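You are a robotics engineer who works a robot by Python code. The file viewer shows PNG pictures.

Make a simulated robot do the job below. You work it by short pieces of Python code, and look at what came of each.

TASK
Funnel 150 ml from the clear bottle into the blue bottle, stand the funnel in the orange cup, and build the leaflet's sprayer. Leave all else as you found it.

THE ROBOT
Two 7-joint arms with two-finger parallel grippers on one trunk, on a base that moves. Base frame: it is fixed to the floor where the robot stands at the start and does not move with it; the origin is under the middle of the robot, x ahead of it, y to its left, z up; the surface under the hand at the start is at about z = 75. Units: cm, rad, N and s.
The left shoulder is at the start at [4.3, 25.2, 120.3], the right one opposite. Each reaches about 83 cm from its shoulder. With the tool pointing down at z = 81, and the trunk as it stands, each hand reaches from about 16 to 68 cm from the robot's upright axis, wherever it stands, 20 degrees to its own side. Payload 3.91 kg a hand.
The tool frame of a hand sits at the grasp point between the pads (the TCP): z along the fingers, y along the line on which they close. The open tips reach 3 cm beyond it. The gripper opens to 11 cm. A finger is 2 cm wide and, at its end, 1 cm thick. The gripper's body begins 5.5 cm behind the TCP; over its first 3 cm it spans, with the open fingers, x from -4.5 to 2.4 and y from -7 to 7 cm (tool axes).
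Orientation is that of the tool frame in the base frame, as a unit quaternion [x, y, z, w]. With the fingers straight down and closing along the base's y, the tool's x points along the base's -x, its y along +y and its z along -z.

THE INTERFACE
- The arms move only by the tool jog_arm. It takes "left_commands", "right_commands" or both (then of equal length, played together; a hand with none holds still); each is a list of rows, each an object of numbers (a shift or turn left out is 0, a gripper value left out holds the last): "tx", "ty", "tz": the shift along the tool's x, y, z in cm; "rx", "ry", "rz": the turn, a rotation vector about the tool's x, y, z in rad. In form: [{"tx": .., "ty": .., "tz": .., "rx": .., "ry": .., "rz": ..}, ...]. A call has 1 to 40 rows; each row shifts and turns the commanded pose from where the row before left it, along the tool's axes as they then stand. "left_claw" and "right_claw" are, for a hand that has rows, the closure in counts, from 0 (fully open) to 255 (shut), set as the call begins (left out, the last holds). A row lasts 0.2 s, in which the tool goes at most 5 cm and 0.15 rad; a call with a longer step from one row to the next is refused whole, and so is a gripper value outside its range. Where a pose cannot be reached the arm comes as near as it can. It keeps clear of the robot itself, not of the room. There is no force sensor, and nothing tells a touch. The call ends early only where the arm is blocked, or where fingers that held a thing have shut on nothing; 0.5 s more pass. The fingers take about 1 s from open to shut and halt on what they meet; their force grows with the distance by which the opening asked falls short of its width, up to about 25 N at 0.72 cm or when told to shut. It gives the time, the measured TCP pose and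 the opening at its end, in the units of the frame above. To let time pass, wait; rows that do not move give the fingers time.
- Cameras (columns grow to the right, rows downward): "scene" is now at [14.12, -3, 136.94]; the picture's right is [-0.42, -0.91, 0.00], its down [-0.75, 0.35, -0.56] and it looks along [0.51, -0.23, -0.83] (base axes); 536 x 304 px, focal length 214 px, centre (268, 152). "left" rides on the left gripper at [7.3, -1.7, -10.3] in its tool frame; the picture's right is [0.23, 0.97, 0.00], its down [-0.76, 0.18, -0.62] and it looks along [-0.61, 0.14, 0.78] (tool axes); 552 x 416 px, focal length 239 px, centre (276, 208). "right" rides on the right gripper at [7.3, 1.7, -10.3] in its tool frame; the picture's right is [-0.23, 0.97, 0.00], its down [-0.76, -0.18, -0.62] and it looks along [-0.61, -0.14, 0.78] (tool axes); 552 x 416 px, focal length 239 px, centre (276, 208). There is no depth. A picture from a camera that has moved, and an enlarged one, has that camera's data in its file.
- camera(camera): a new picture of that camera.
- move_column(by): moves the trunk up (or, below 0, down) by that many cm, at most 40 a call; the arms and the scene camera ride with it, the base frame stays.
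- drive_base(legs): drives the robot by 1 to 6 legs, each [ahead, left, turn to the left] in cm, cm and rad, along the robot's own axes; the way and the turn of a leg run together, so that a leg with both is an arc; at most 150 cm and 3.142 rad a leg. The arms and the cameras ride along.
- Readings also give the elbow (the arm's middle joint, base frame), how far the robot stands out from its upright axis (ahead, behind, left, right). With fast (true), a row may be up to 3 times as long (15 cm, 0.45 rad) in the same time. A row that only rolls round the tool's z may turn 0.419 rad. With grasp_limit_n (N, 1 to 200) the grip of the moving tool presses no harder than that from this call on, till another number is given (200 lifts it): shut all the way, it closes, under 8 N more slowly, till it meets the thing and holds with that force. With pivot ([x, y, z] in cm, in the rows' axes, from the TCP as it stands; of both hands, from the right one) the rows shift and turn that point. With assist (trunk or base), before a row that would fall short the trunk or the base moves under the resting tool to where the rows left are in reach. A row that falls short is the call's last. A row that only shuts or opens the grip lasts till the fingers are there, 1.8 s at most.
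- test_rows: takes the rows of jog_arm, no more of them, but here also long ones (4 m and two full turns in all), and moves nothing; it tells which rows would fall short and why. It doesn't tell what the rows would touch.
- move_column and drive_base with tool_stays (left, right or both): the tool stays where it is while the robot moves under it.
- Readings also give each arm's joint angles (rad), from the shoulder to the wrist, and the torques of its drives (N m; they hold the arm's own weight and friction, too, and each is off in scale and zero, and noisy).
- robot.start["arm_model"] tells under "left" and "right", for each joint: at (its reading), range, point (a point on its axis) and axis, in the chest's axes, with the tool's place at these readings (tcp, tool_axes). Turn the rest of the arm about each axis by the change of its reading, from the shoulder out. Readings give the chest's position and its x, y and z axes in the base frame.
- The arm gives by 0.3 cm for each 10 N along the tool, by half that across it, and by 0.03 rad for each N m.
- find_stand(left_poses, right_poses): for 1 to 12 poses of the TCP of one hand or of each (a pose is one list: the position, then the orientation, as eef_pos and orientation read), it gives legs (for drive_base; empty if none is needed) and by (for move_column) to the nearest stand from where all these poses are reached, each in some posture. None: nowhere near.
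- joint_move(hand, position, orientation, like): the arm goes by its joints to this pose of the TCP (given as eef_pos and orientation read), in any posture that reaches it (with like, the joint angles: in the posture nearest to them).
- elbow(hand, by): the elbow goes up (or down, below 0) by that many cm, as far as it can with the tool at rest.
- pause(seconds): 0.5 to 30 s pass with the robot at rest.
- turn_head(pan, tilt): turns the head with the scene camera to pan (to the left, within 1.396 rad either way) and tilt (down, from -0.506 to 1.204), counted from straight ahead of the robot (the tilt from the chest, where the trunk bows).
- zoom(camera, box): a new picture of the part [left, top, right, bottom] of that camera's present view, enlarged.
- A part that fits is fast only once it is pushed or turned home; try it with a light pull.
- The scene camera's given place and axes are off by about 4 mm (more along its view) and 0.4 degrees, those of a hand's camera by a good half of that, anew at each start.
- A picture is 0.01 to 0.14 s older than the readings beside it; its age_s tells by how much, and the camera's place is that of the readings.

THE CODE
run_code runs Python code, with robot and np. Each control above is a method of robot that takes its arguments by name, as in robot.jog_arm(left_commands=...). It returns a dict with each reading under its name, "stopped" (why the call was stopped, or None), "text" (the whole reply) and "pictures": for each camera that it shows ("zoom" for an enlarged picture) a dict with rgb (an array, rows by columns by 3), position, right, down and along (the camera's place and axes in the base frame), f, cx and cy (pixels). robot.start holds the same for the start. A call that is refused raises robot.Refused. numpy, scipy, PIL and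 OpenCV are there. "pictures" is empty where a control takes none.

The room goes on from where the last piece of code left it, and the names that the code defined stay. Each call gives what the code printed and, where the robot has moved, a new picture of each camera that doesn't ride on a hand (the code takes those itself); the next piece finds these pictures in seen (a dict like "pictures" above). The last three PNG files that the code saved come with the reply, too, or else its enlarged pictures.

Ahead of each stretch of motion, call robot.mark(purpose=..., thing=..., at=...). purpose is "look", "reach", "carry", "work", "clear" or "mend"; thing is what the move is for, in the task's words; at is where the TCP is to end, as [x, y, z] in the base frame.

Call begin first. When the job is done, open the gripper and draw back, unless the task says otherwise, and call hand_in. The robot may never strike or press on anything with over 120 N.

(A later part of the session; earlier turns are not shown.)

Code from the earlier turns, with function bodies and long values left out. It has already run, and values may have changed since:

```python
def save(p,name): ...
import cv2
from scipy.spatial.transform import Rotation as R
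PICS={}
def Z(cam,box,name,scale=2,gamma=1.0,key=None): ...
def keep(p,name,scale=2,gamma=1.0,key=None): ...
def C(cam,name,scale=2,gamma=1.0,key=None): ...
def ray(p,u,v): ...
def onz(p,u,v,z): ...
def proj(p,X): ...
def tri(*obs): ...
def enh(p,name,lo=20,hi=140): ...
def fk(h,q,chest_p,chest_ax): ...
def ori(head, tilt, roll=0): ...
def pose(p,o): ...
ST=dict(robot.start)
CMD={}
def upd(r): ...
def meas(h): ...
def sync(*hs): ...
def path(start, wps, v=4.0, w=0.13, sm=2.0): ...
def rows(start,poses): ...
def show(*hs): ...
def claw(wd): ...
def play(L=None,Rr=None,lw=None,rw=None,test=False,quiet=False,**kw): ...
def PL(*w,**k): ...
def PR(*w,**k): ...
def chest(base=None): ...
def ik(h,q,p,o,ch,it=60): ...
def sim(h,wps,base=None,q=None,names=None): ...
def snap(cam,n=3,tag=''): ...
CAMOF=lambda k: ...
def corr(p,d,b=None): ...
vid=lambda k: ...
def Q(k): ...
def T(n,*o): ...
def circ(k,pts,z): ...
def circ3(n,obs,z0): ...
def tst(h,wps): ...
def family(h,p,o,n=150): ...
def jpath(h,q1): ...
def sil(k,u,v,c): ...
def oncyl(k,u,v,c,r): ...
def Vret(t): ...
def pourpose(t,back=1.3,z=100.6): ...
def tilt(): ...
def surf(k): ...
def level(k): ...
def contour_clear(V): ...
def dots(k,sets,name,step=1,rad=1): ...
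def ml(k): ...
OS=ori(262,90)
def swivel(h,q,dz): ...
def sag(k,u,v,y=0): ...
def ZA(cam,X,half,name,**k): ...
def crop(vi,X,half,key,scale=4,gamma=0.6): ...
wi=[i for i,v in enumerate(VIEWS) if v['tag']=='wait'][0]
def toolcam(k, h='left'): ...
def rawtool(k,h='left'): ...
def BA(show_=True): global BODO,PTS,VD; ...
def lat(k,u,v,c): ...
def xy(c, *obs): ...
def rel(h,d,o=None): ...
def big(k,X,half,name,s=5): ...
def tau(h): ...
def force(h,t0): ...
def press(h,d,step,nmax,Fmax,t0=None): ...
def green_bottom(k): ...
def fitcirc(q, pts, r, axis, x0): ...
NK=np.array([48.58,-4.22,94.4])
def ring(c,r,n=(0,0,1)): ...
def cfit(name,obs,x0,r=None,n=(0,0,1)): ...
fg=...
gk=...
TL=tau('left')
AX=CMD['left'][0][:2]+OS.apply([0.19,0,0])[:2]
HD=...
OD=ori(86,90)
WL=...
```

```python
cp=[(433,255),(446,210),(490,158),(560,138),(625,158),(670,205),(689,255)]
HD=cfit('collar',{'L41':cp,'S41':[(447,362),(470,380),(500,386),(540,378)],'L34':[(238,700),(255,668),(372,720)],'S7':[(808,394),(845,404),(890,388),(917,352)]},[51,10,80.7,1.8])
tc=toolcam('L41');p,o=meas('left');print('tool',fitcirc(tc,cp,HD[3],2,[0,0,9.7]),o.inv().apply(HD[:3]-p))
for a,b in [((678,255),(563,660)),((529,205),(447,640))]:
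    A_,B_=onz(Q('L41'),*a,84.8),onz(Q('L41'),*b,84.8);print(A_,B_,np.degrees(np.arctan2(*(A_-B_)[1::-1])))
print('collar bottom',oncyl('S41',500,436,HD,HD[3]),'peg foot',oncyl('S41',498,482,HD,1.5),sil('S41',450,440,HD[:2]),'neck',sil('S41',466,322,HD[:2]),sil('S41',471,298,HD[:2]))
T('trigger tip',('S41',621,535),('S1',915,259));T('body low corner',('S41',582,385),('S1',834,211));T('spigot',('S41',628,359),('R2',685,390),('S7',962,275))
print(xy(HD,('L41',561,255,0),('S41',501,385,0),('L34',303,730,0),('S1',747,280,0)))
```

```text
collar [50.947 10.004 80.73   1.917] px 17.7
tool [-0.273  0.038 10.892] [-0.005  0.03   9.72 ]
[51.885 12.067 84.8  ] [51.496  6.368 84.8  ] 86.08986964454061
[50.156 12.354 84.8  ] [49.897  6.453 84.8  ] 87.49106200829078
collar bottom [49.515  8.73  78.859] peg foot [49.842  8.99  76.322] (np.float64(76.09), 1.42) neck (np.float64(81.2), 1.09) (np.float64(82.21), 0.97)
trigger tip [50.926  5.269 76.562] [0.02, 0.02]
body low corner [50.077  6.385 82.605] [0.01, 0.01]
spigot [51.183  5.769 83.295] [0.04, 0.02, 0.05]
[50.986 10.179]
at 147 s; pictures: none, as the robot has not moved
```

```python
print(sil('L41',433,255,HD[:2]),sil('L41',689,255,HD[:2]))
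ims=[crop(wi,[51,10,80.7],130,'Lw6',3,0.6)]
H2=cfit('collar',{'L41':cp,'S41':[(447,362),(470,380),(500,386),(540,378)],'S7':[(808,394),(845,404),(890,388),(917,352)]},[51,10.1,80.7,1.8])
for k,n in(('L41','a.png'),('Lw6','b.png'),('S41','c.png')): dots(k,[ring(H2,H2[3])],n,10)
```

```text
(np.float64(80.77), -1.89) (np.float64(80.85), 1.81)
collar [50.887 10.138 80.677  1.813] px 6.5
at 147 s; pictures: a.png, b.png, c.png
```

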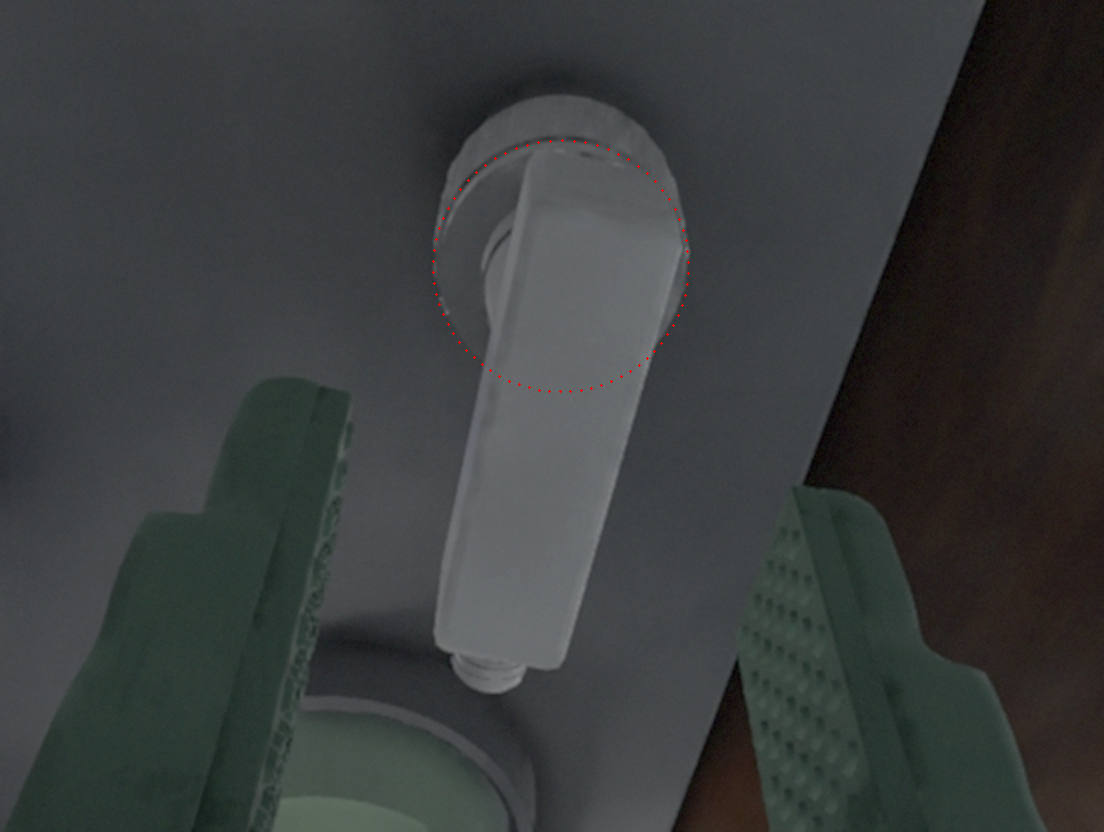

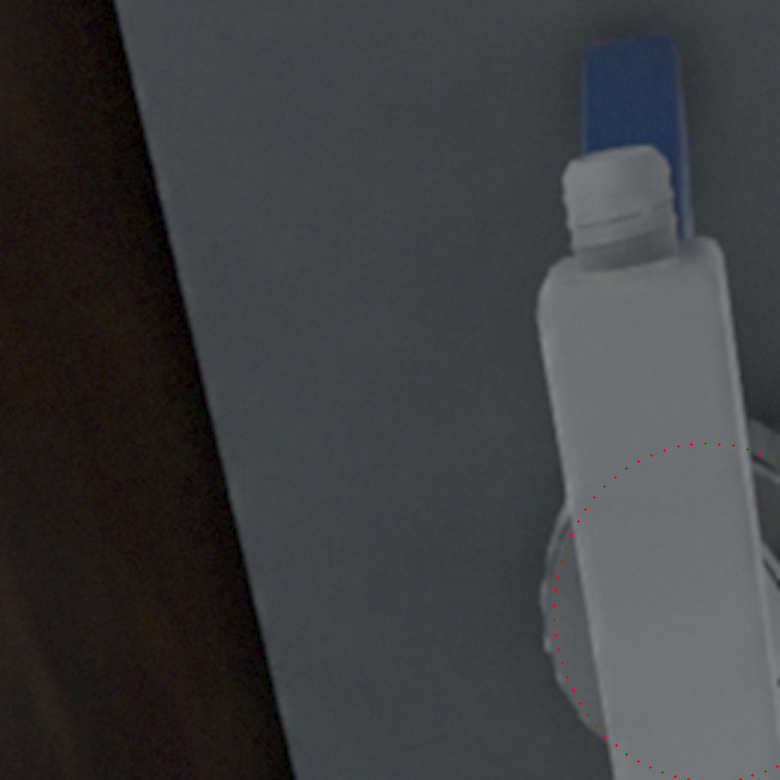

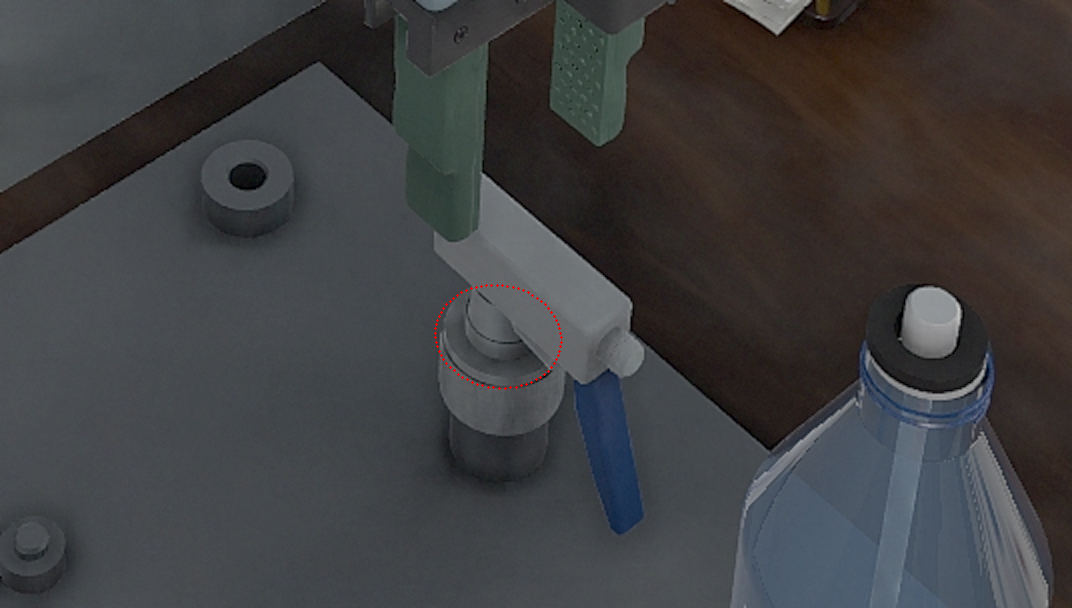

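```python
OD=ori(86.5,90);g=np.array([50.92,10.17,85.95])
play(L=PL((g+[0,0,2.5],OD,2),(g,OD,1.5),sm=1.5),lw=3.4)
Z('left',[185,85,365,245],'b.png',key='L42',gamma=0.6);ZA('scene',[51,9,83],45,'c.png',key='S42',gamma=0.6);dots('L42',[ring(H2,H2[3])],'b.png',10)
```

```text
t 148.6 rows 5
left [51.   10.24 85.93] err [ 0.08  0.07 -0.02] rot [0.003 0.003 0.   ] grip 3.42 elbow [22.48, 15.52, 114.86]
  q [1.728, 0.557, -1.77, 1.04, -1.555, 1.25, 1.796] tau [21.76, 3.16, 5.06, 0.35, 0.07, -0.15, -0.15]
at 149 s; pictures: scene, c.png, b.png
```

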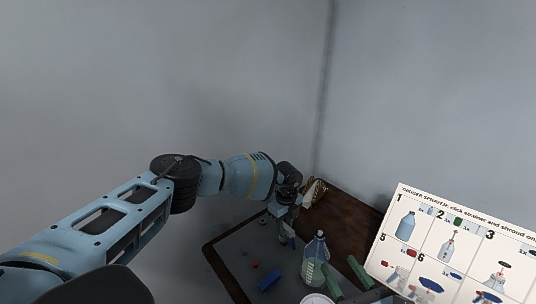

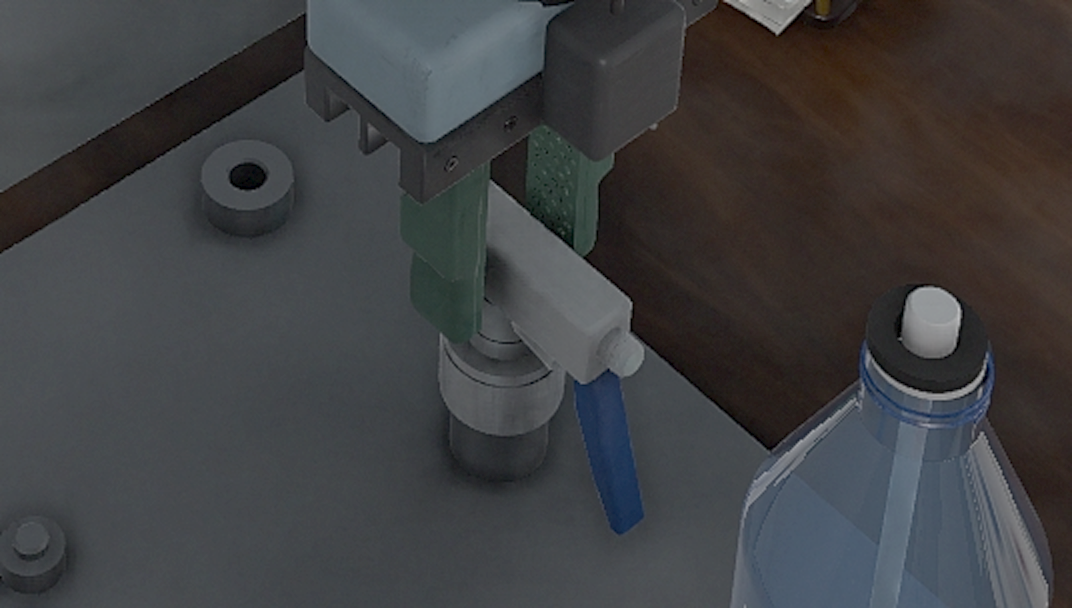

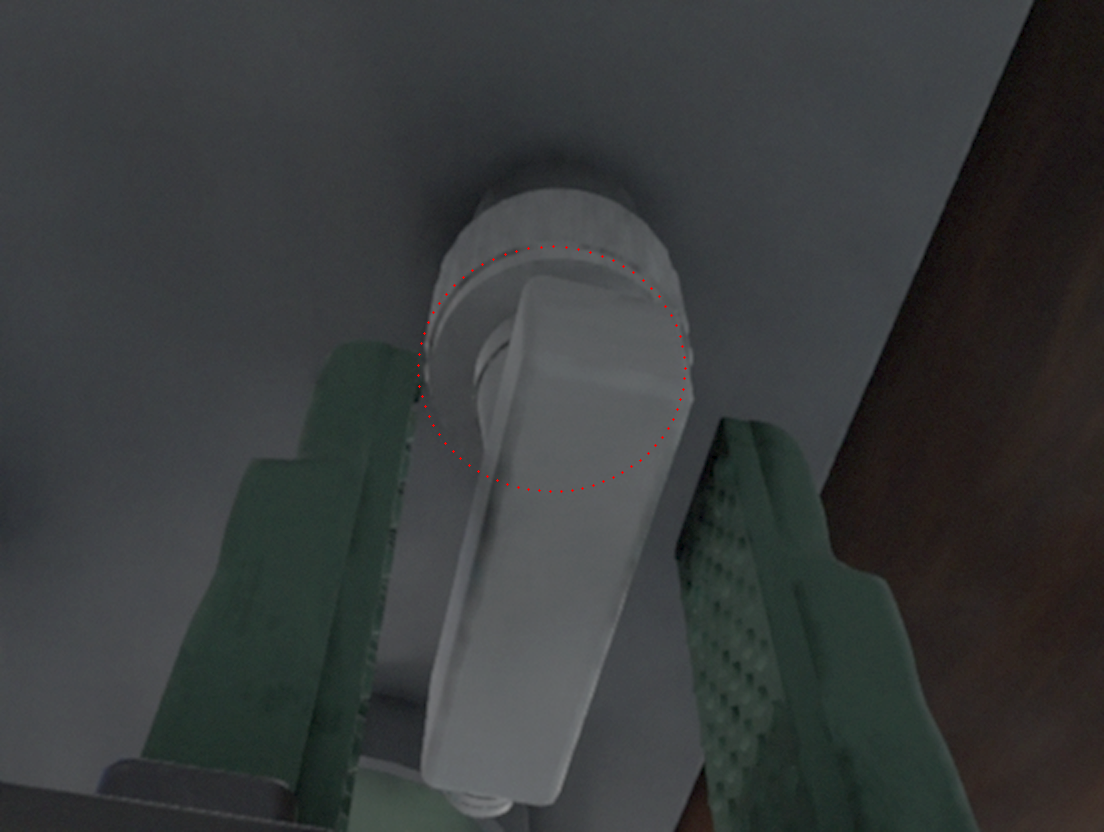

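```python
play(L=[rel('left',[0,-0.08,0])],lw=0,grasp_limit_n=25)
assert 1.4<ST['left_grip_width']<2.1
g=CMD['left'][0];O1=ori(122,90);AX=np.array([48.62,-4.22])
WL=[(g+[0,0,3.5],OD,1.5),([50.6,9,104],ori(105,90)),([49.5,2,107],ori(115,90)),([AX[0],AX[1],106],O1,3),([AX[0],AX[1],103.3],O1,1.3)]
tst('left',WL+[([AX[0],AX[1],101],O1),([AX[0],AX[1],101],ori(12,90)),([AX[0],AX[1],101],ori(-98,90)),([AX[0],AX[1],101],ori(-205,90))])
robot.mark(purpose='carry',thing='pump head onto the blue bottle',at=[AX[0],AX[1],101])
play(L=PL(*WL))
Z('left',[185,85,365,245],'b.png',key='L43',gamma=0.6);ZA('scene',NK+[0,0,2],45,'c.png',key='S43',gamma=0.6);ZA('right',NK+[0,0,2.5],70,'a.png',gamma=0.7,key='R26');
```

```text
t 149.4 rows 1
left [51.01 10.24 85.94] err [ 0.09  0.15 -0.01] rot [0.001 0.001 0.   ] grip 1.69 elbow [22.48, 15.52, 114.86]
  q [1.728, 0.557, -1.77, 1.04, -1.555, 1.25, 1.798] tau [21.79, 2.69, 4.62, 0.03, 0.1, -0.08, -0.18]
left every row is in reach
t 152.8 rows 15
left [ 48.6   -4.16 103.34] err [-0.02  0.06  0.04] rot [ 0.004 -0.    -0.003] grip 1.69 elbow [23.73, 13.89, 124.44]
  q [2.042, 0.497, -1.733, 1.456, -1.438, 1.494, 2.859] tau [21.21, 2.48, 6.23, -0.29, 0.06, -0.11, -0.19]
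at 153 s; pictures: scene, b.png, c.png, a.png
```

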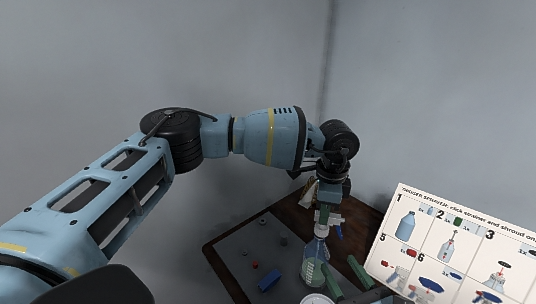

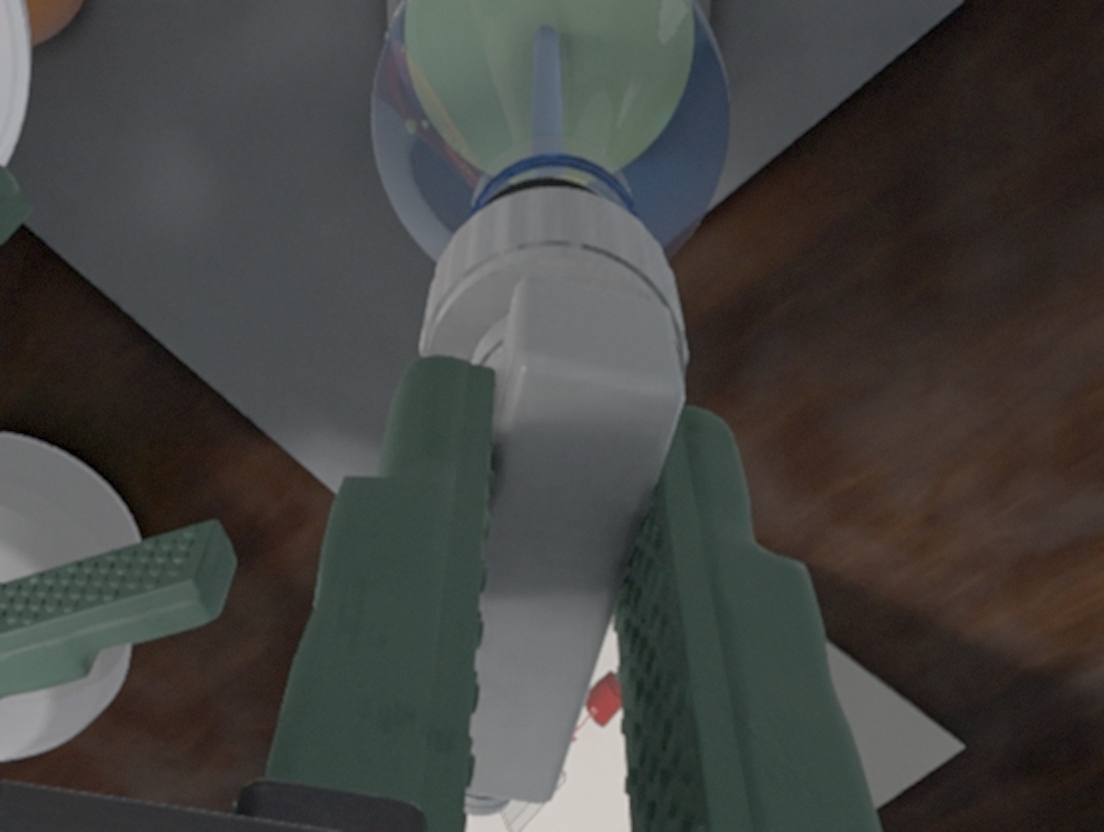

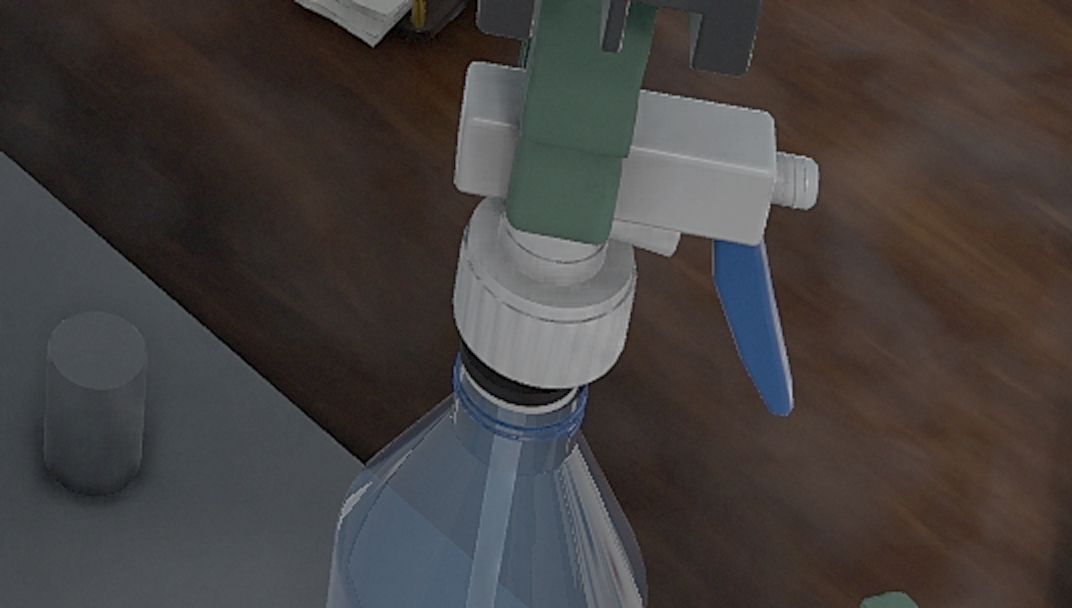

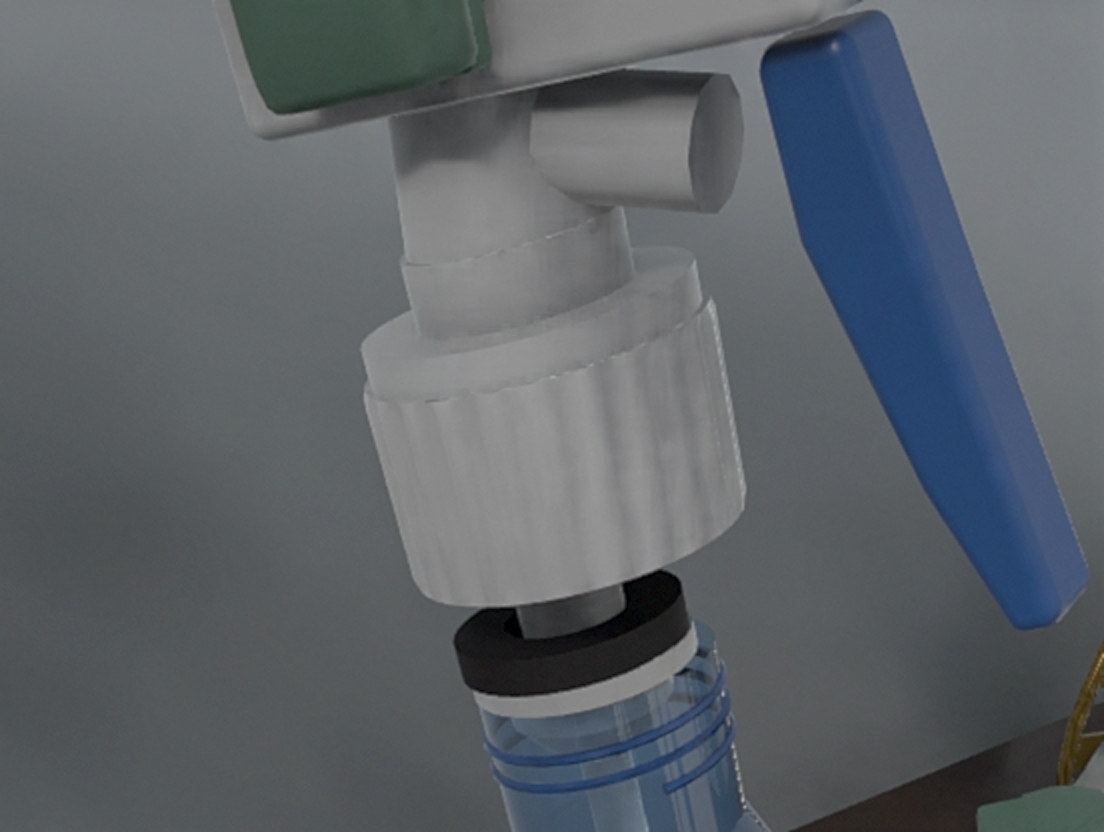

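```python
def mid(k,a,b,c=None):
    c=NK if c is None else c
    (n1,x1),(n2,x2)=lat(k,*a,c),lat(k,*b,c);n=(n1+n2)/2;return n,(x1+x2)/2,sil(k,*a,c[:2])[0]
L_=[]
for k,prs in {'R26':[((415,585),(746,500)),((364,393),(713,302)),((481,712),(714,633)),((505,815),(742,790))],'S43':[((454,305),(629,335)),((456,270),(636,282)),((453,378),(588,390)),((457,420),(578,440))],'L43':[((437,268),(670,268)),((420,345),(689,360)),((473,205),(633,205)),((371,115),(730,115))]}.items():
    m=[mid(k,*p_) for p_ in prs];print(k,m[0][0],[(round(x[1],3),float(x[2])) for x in m]);L_.append((m[0][0],(m[2][1]+m[3][1])/2-m[0][1]))
print(np.linalg.lstsq(np.array([l[0] for l in L_]),np.array([l[1] for l in L_]),rcond=None)[:2],[l[1] for l in L_])
```

```text
R26 [-0.914  0.397] [(0.009, 95.64), (0.001, 97.6), (0.132, 94.09), (0.154, 92.84)]
S43 [-0.446  0.894] [(-0.208, 95.77), (-0.14, 96.85), (-0.006, 93.47), (-0.112, 92.14)]
L43 [0.68  0.695] [(-0.219, 95.42), (-0.242, 98.12), (-0.211, 92.19), (-0.224, 91.57)]
(array([-0.104,  0.109]), array([0.])) [0.13430458048829952, 0.14869170748643695, 0.0017163046262292925]
at 153 s; pictures: none, as the robot has not moved
```

```python
TL=tau('left')
play(L=PL(rel('left',[-0.1,0.11,-0.3]),rel('left',[-0.1,0.11,-1.5]),v=0.4,sm=1));print(force('left',TL))
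if force('left',TL)[2]<2: press('left',[0,0,-1],0.2,6,2.0,TL)
ZA('scene',NK+[0,0,-3],60,'c.png',key='S44',gamma=0.6);ZA('right',NK+[0,0,1],70,'a.png',gamma=0.7,key='R27');
```

```text
t 154.2 rows 5
left [ 48.36  -4.12 101.76] err [-0.16 -0.01 -0.04] rot [ 0.003 -0.002 -0.003] grip 1.69 elbow [23.71, 14.12, 123.71]
  q [2.019, 0.506, -1.744, 1.468, -1.457, 1.468, 2.862] tau [20.48, 2.24, 6.07, -0.3, -0.02, -0.14, -0.16]
[-0.396  0.101  1.095]
[ 48.46  -4.23 101.45] give -0.11 F [-0.8 -0.1  0.6] 1.69
[ 48.43  -4.26 101.38] give 0.02 F [-0.5 -0.   0.3] 1.69
[ 48.32  -4.   101.06] give -0.10 F [-1.  -0.2  0. ] 1.69
[ 48.52  -4.16 101.09] give 0.13 F [-1.   1.   2.6] 1.7
at 156 s; pictures: scene, c.png, a.png
```

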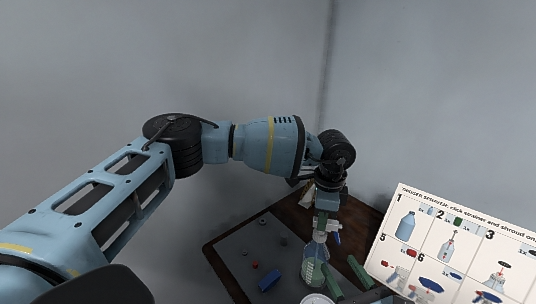

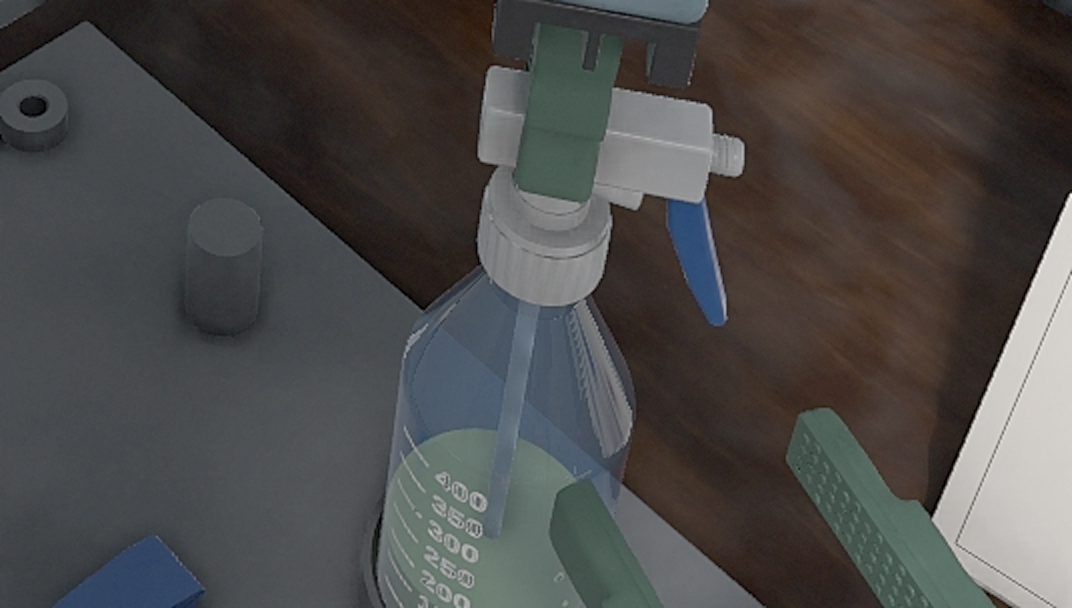

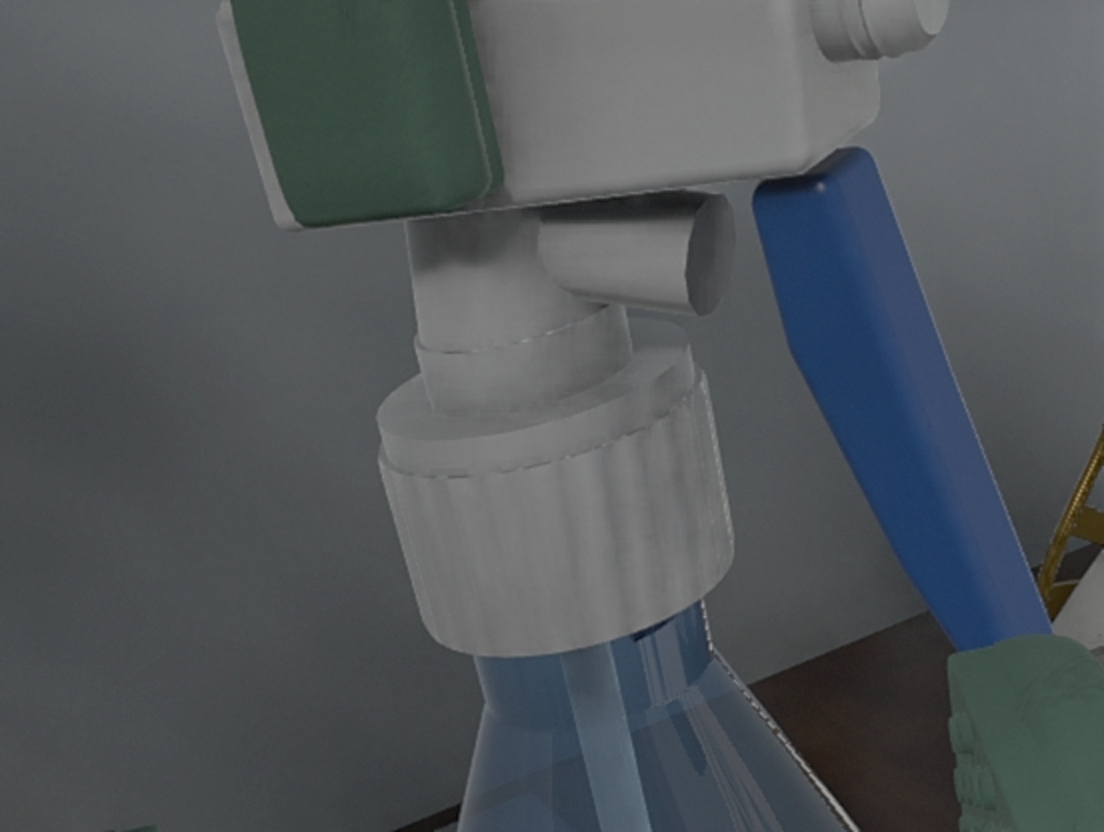

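```python
def screw(h,ang,piv,pitch,extra=0,w=0.14):
    p,o=CMD[h];piv=np.array(piv,float);c=p+o.apply(piv);z=o.apply([0,0,1]);n=int(np.ceil(abs(ang)/w));out=[]
    for i in range(1,n+1):
        a=ang*i/n;oo=o*R.from_rotvec([0,0,a]);out.append((c+z*(pitch*a/2/np.pi+extra*min(1,i/3))-oo.apply(piv),oo))
    return out
def unwrap(k,zs=np.arange(87.2,80.6,-0.05),th=np.radians(np.arange(140,280,0.5))):
    X=np.stack([NK[0]+3.6*np.cos(th)[None]+0*zs[:,None],NK[1]+0.05+3.6*np.sin(th)[None]+0*zs[:,None],zs[:,None]+0*th[None]],-1)
    uv=proj(Q(k),X).astype(np.float32)-0.5;return cv2.remap(PICS[k]['rgb'],uv[...,0],uv[...,1],cv2.INTER_LINEAR)
ZA('scene',NK+[0,0,-7],60,None,key='Sb0',gamma=0.6);U0=unwrap('Sb0')
def hp(a): a=a[...,0].astype(np.float32);return a-cv2.GaussianBlur(a,(0,0),5)
def botrot(name=None):
    ZA('scene',NK+[0,0,-7],60,name,key='Sb',gamma=0.6);m=cv2.matchTemplate(hp(unwrap('Sb')),hp(U0)[4:-4,70:135],cv2.TM_CCOEFF_NORMED);_,v,_,l=cv2.minMaxLoc(m);return (l[0]-70)*0.5,round(v,2)
robot.mark(purpose='work',thing='screw the pump head onto the blue bottle',at=[48.55,-4.15,100.6])
tot=0
for i in range(4):
    play(L=screw('left',np.radians(81),[-0.12,0,0],0.32,0.1 if i==0 else 0,w=0.148),quiet=True);tot+=81
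    b=botrot('c.png');p,o=meas('left');print(tot,p,'lag',(o*CMD['left'][1].inv()).as_rotvec(),'F',force('left',TL).round(1),'t7',tau('left')[6],'q7',ST['left_joint angles'][6],'grip',ST['left_grip_width'],'bottle',b)
    if abs(b[0])>6 or b[1]<0.5 or abs(tau('left')[6]-TL[6])>0.35: break
ZA('right',NK+[0,0,1],70,'a.png',gamma=0.7,key='R28');show('left')
```

```text
81 [ 48.78  -4.15 100.9 ] lag [ 0.004  0.001 -0.002] F [-1.   0.4  3.6] t7 -0.2 q7 1.445 grip 1.7 bottle (-5.5, 0.81)
162 [ 48.9   -4.39 100.85] lag [ 0.006 -0.002  0.002] F [-0.7  1.4  6. ] t7 -0.25 q7 0.042 grip 1.7 bottle (-7.0, 0.55)
left [ 48.9   -4.39 100.85] err [ 0.224 -0.101  0.094] rot [ 0.006 -0.002  0.002] grip 1.7 elbow [23.89, 14.06, 121.9]
  q [1.967, 0.496, -1.682, 1.447, -1.51, 1.497, 0.042] tau [17.78, 1.33, 4.83, -0.02, 0.14, -0.31, -0.25]
at 161 s; pictures: scene, c.png, a.png
```

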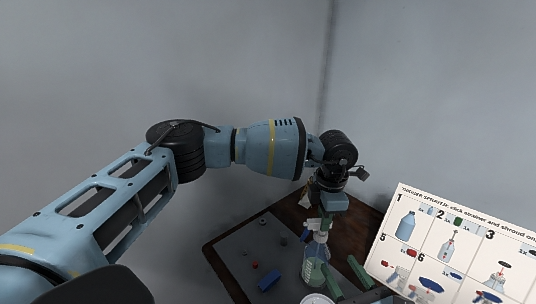

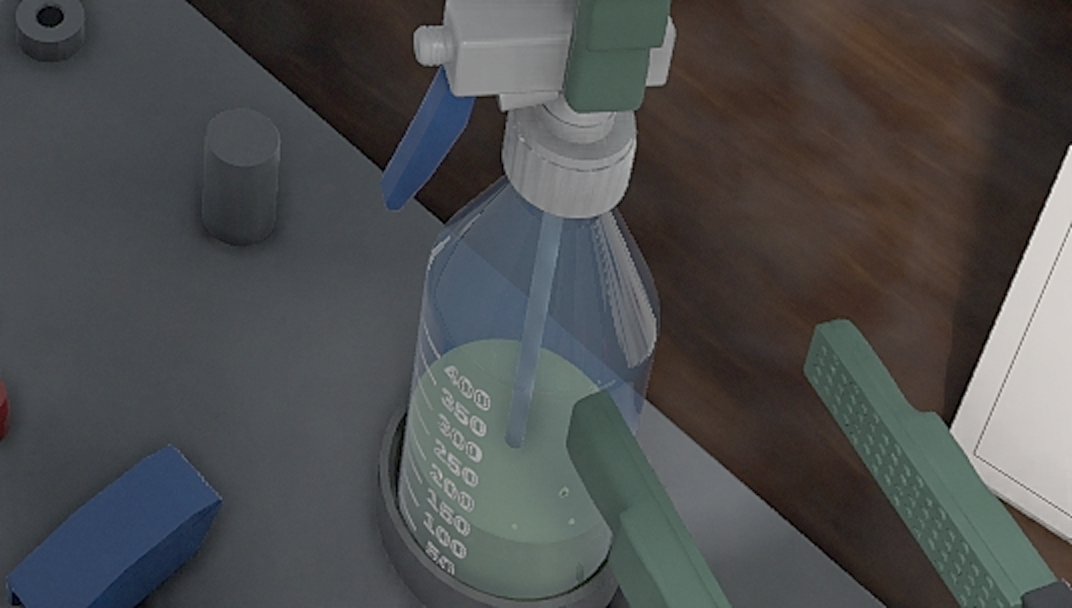

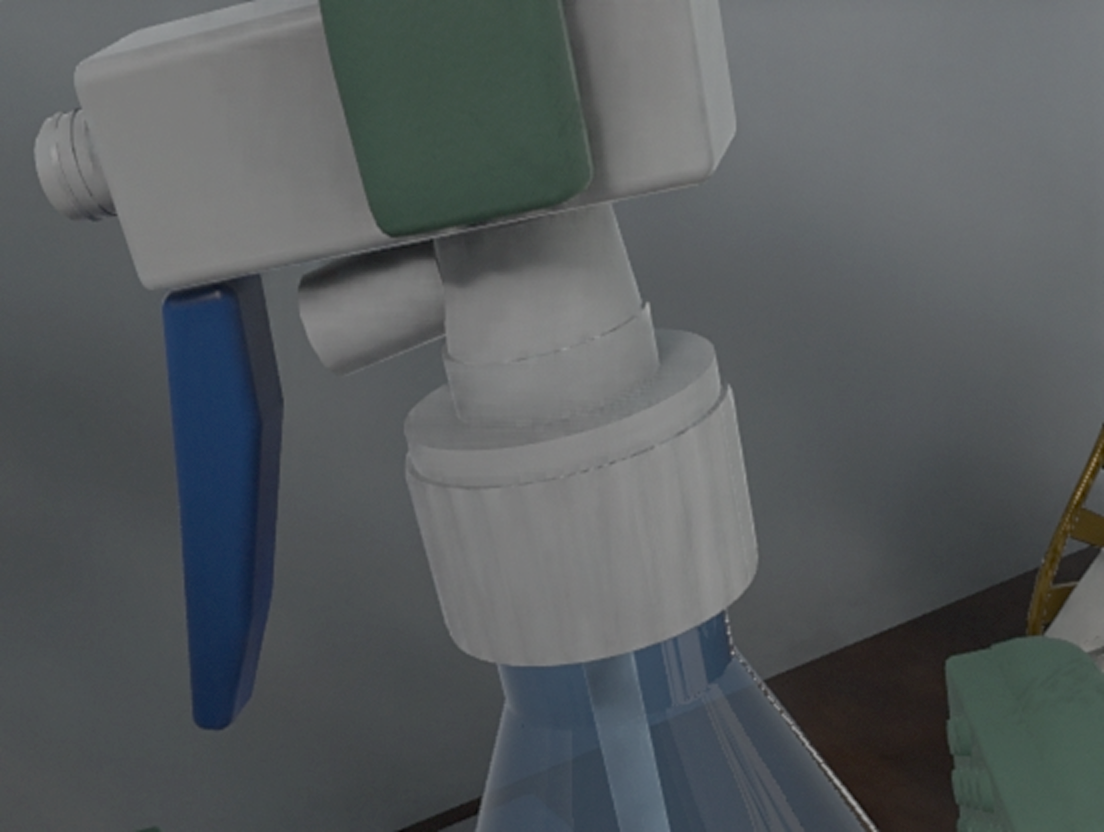

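```python
def shift(ps,d): return [(p+np.array(d)*min(1,(i+1)/3),o) for i,(p,o) in enumerate(ps)]
def headz(k):
    # height of the collar's lower edge in the right camera
    q=Q(k);d=NK[:2]-q['position'][:2];d/=np.linalg.norm(d);zs=np.arange(92.2,94.3,0.01);n=np.array([-d[1],d[0]])
    uv=proj(q,np.c_[np.tile(NK[:2]-d*1.72+n*0.65,(len(zs),1)),zs]).astype(np.float32)
    a=cv2.remap(PICS[k]['rgb'],uv[None,:,0],uv[None,:,1],cv2.INTER_LINEAR)[0].astype(float);g=a[:,2]-a[:,0]
    return round(zs[np.where(g>12)[0].max()],2) if (g>12).any() else None
print(headz('R27'),headz('R28'))
for i in range(2):
    play(L=shift(screw('left',np.radians(82),[-0.12,0,0],0.32,0,w=0.148),[-0.17,0.1,0.05] if i==0 else [0,0,0]),quiet=True);tot+=82
    b=botrot('c.png');p,o=meas('left');ZA('right',NK+[0,0,1],70,'a.png',gamma=0.7,key='R29')
    print(tot,p,'lag',(o*CMD['left'][1].inv()).as_rotvec(),'F',force('left',TL).round(1),'t7',tau('left')[6],'q7',ST['left_joint angles'][6],'grip',ST['left_grip_width'],'bottle',b,headz('R29'))
    if abs(b[0])>20 or b[1]<0.4 or abs(tau('left')[6]-TL[6])>0.35: break
```

```text
93.48 93.35
244 [ 48.53  -4.35 100.91] lag [-0.003 -0.006 -0.004] F [ 0.5 -0.8  4.8] t7 -0.19 q7 -1.389 grip 1.7 bottle (-8.5, 0.72) 93.26
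326 [ 48.37  -4.32 100.87] lag [-0.002  0.    -0.004] F [ 0.1 -2.1  5.4] t7 -0.25 q7 -2.817 grip 1.7 bottle (-15.0, 0.68) 93.1
at 166 s; pictures: scene, c.png, a.png
```

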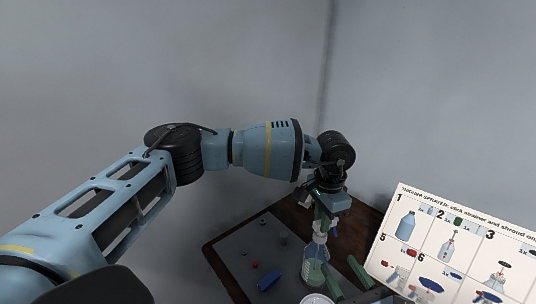

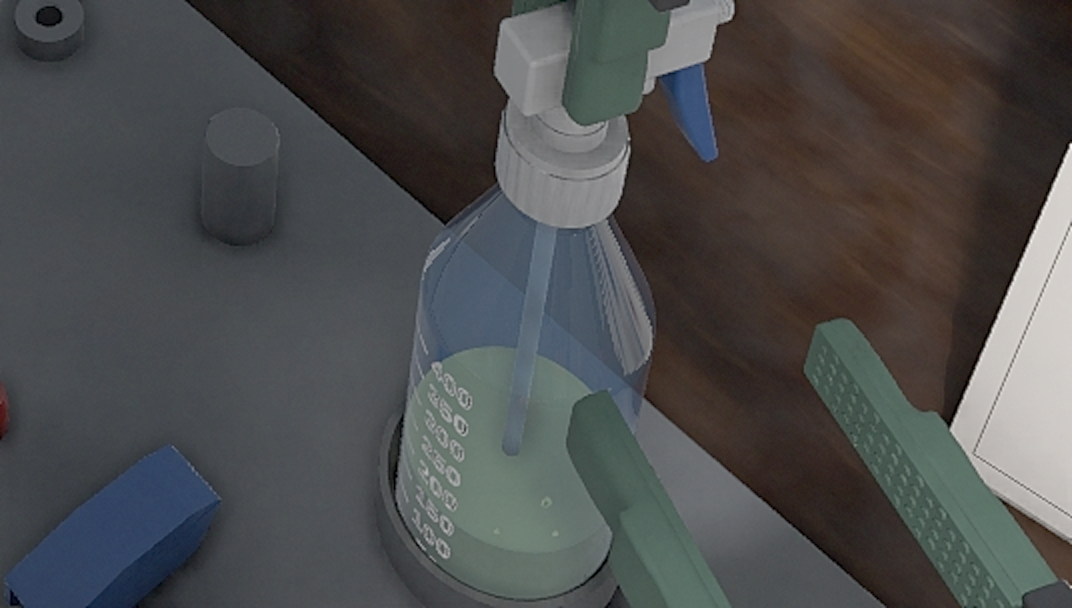

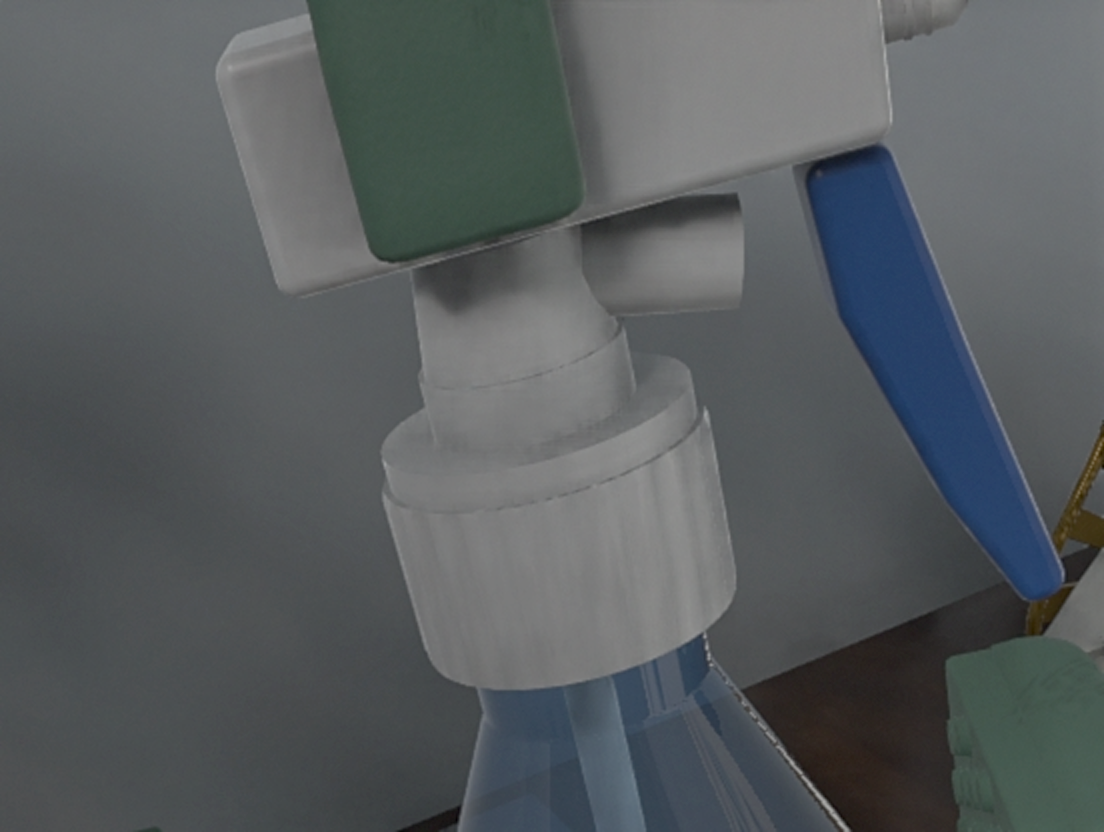

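```python
O2=ori(336,90);OHOLD=ori(65,24);dB=OHOLD.apply([0,0,1]);GH=np.array([48.6,-4.2,86.9])-dB*1.8
robot.mark(purpose='reach',thing='pump head (regrip)',at=[48.55,-4.2,100.8])
play(L=[rel('left',[0,0,0.25])]*2,lw=4.2,quiet=True);assert ST['left_grip_width']>3.8
c=np.array([48.55,-4.2,0])
WL=[(c+[0,0,104],ori(158,90),1.5),(c+[0,0,104.2],ori(246,90)),(c+[0,0,103.9],O2)]
WR=[(GH-dB*7.5,ori(65,20),2,0.1),(GH-dB*5.2,OHOLD,1.5,0.1)]
tst('right',WR+[(GH,OHOLD)]);sim('right',WR+[(GH,OHOLD)])
pl=PL(*WL,w=0.148,sm=1.5);pr=PR(*WR);pr+=[pr[-1]]*(len(pl)-len(pr))
tx=robot.test_rows(left_commands=rows(CMD['left'],pl),right_commands=rows(CMD['right'],pr))['text'];print(tx);assert tx.startswith('every')
play(L=pl,Rr=pr,rw=9)
Z('left',[165,45,385,245],'b.png',key='L44',gamma=0.6);ZA('scene',NK+[-3,-4,-3],90,'c.png',key='S45',gamma=0.6);C('right','a.png',gamma=0.7,key='R30');
```

```text
right every row is in reach
[ 45.009 -11.9    90.683] q [ 1.84  0.2  -2.24  1.72 -0.48 -0.67 -0.94] err 0.000 elbow [ 40. -52. 116.] maxy -52
[45.897 -9.996 89.747] q [ 1.86  0.12 -2.26  1.63 -0.37 -0.59 -0.95] err 0.000 elbow [ 40. -49. 117.] maxy -49
[47.905 -5.69  87.632] q [ 1.78  0.   -2.23  1.37 -0.4  -0.49 -0.92] err 0.000 elbow [ 39. -46. 114.] maxy -46
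every row is in reach
t 171.7 rows 25
left [ 48.67  -4.19 103.72] err [ 0.12  0.01 -0.18] rot [ 0.003  0.003 -0.002] grip 4.2 elbow [24.05, 13.81, 124.12]
  q [2.046, 0.497, -1.712, 1.45, -1.44, 1.517, 0.311] tau [21.3, 1.52, 6.25, -0.4, 0.08, -0.05, -0.18]
right [45.99 -9.99 89.67] err [ 0.093  0.006 -0.077] rot [ 0.002 -0.001 -0.001] grip 9.02 elbow [40.2, -49.62, 116.8]
  q [1.859, 0.129, -2.248, 1.625, -0.382, -0.586, -0.956] tau [17.7, -0.01, 7.22, -0.33, -0.43, -0.51, 0.03]
at 172 s; pictures: scene, b.png, c.png, a.png
```

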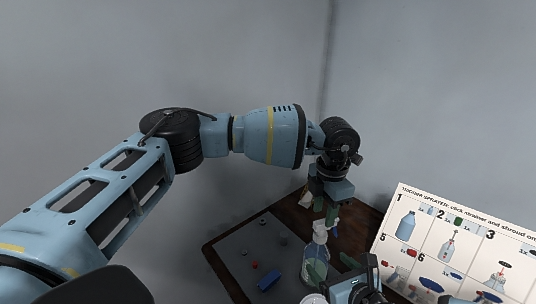

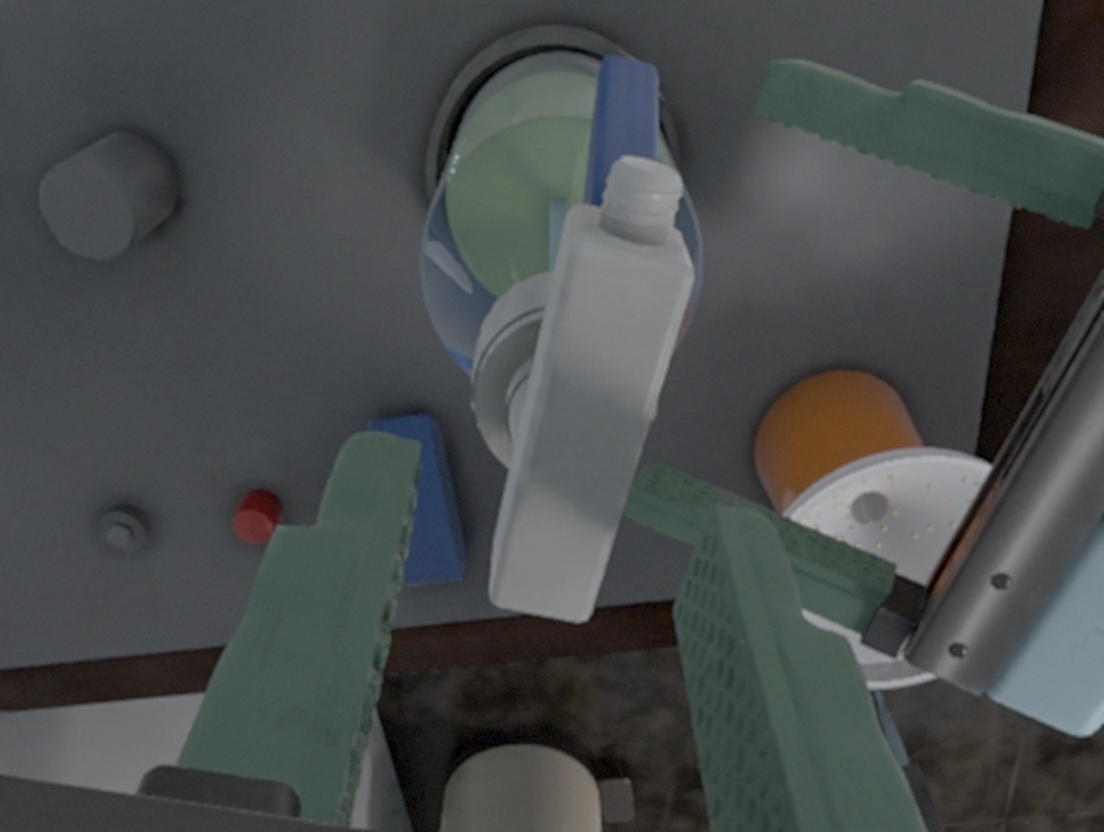

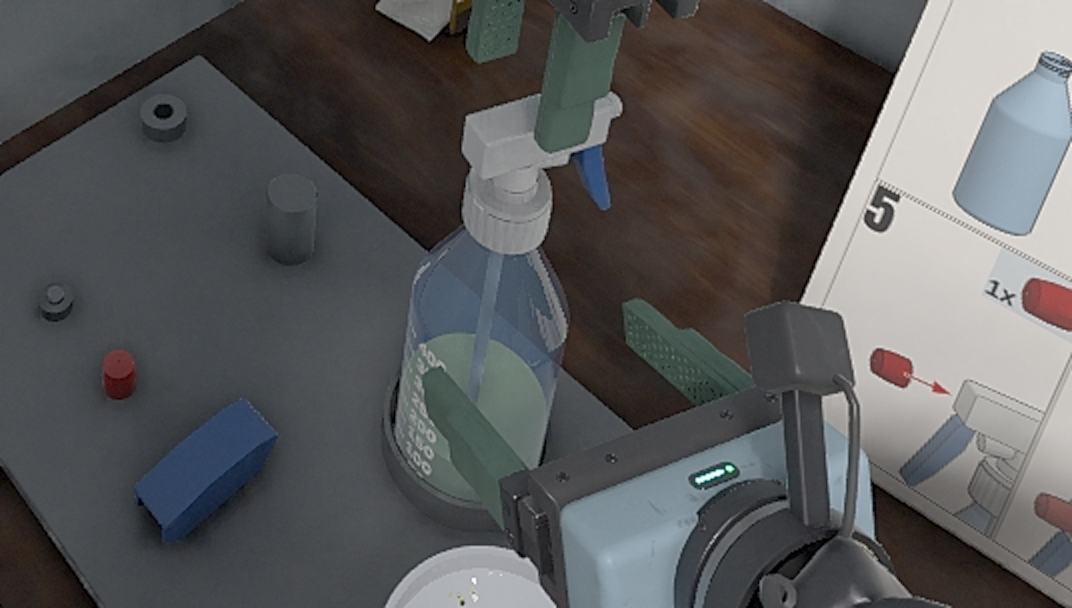

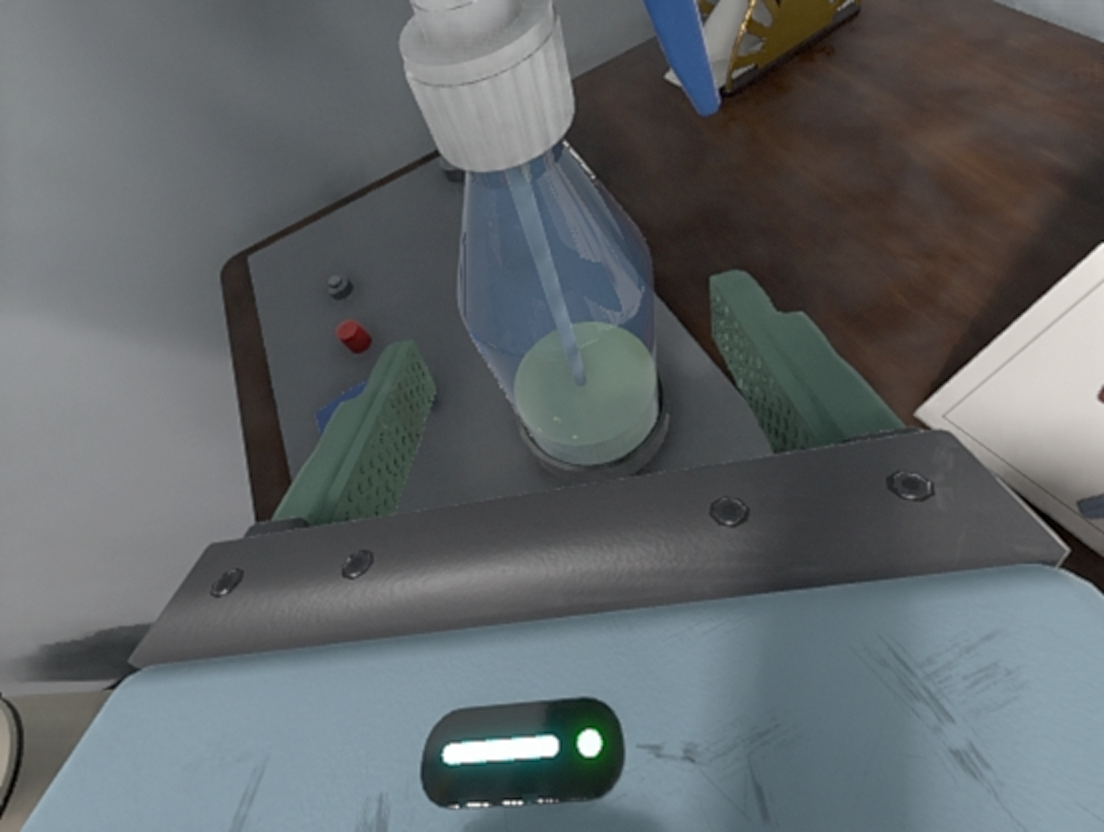

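```python
L_=[mid('R30',(402,60),(562,25)),mid('R30',(458,300),(653,265)),mid('S45',(463,205),(551,215)),mid('L44',(421,260),(703,260)),mid('L44',(472,395),(659,395))]
print(L_);ax=NK[:2]+np.linalg.lstsq(np.array([l[0] for l in L_]),np.array([l[1] for l in L_]),rcond=None)[0];print(ax)
print([sil('R30',u,v,ax) for u,v in [(461,260),(458,300),(466,325),(490,368),(645,235),(653,265),(655,300)]])
for a,b in [((694,275),(590,617)),((583,235),(500,600))]:
    A_,B_=onz(Q('L44'),*a,99.3),onz(Q('L44'),*b,99.3);print(A_,B_,np.degrees(np.arctan2(*(A_-B_)[1::-1])))
FN=cfit('funnel',{'L44':[(790,505),(850,460),(920,447),(985,459),(870,688)],'L16':[(397,155),(648,160),(520,21),(525,297)],'S45':[(387,600),(430,560),(485,546),(530,553)]},[36.5,-13.3,86.5,4.62])
T('trigger tip',('R30',708,116),('S45',605,210))
rim=ring(FN,4.65)
for n,lo,hi in [('body',[-2.5,-6.2,-13.5],[2.4,6.2,-5.5]),('motor',[-4.5,-2,-10],[0,2,-5.5]),('finger',[-1,-6.2,-5.5],[1,-4.4,3]),('wrist',[-4.3,-4.3,-16],[4.3,4.3,-12])]:
    X=OHOLD.inv().apply(rim-GH);print(n,np.linalg.norm(X-np.clip(X,lo,hi),axis=1).min())
```

```text
[(array([-0.943,  0.3  ]), -0.010102280885187387, np.float64(95.22)), (array([-0.914,  0.299]), -0.1102118276777686, np.float64(88.4)), (array([-0.449,  0.893]), -0.14077956226480948, np.float64(93.46)), (array([-0.149, -0.89 ]), 0.1010341331118445, np.float64(91.09)), (array([-0.157, -0.961]), 0.13928513571206946, np.float64(96.02))]
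[48.602 -4.358]
[(np.float64(89.8), 2.76), (np.float64(88.53), 3.48), (np.float64(87.36), 3.69), (np.float64(84.53), 3.75), (np.float64(88.67), -3.36), (np.float64(87.33), -3.58), (np.float64(85.47), -3.61)]
[51.601 -6.73  99.3  ] [46.125 -4.315 99.3  ] -23.801390313772067
[52.418 -5.297 99.3  ] [46.783 -2.837 99.3  ] -23.57681103619594
funnel [ 36.492 -13.315  86.202   4.768] px 7.0
trigger tip [53.204 -6.805 92.044] [0.06, 0.06]
body 1.7202481354915762
motor 1.188544219654696
finger 3.246383866732324
wrist 2.383040677399883
at 172 s; pictures: none, as the robot has not moved
```

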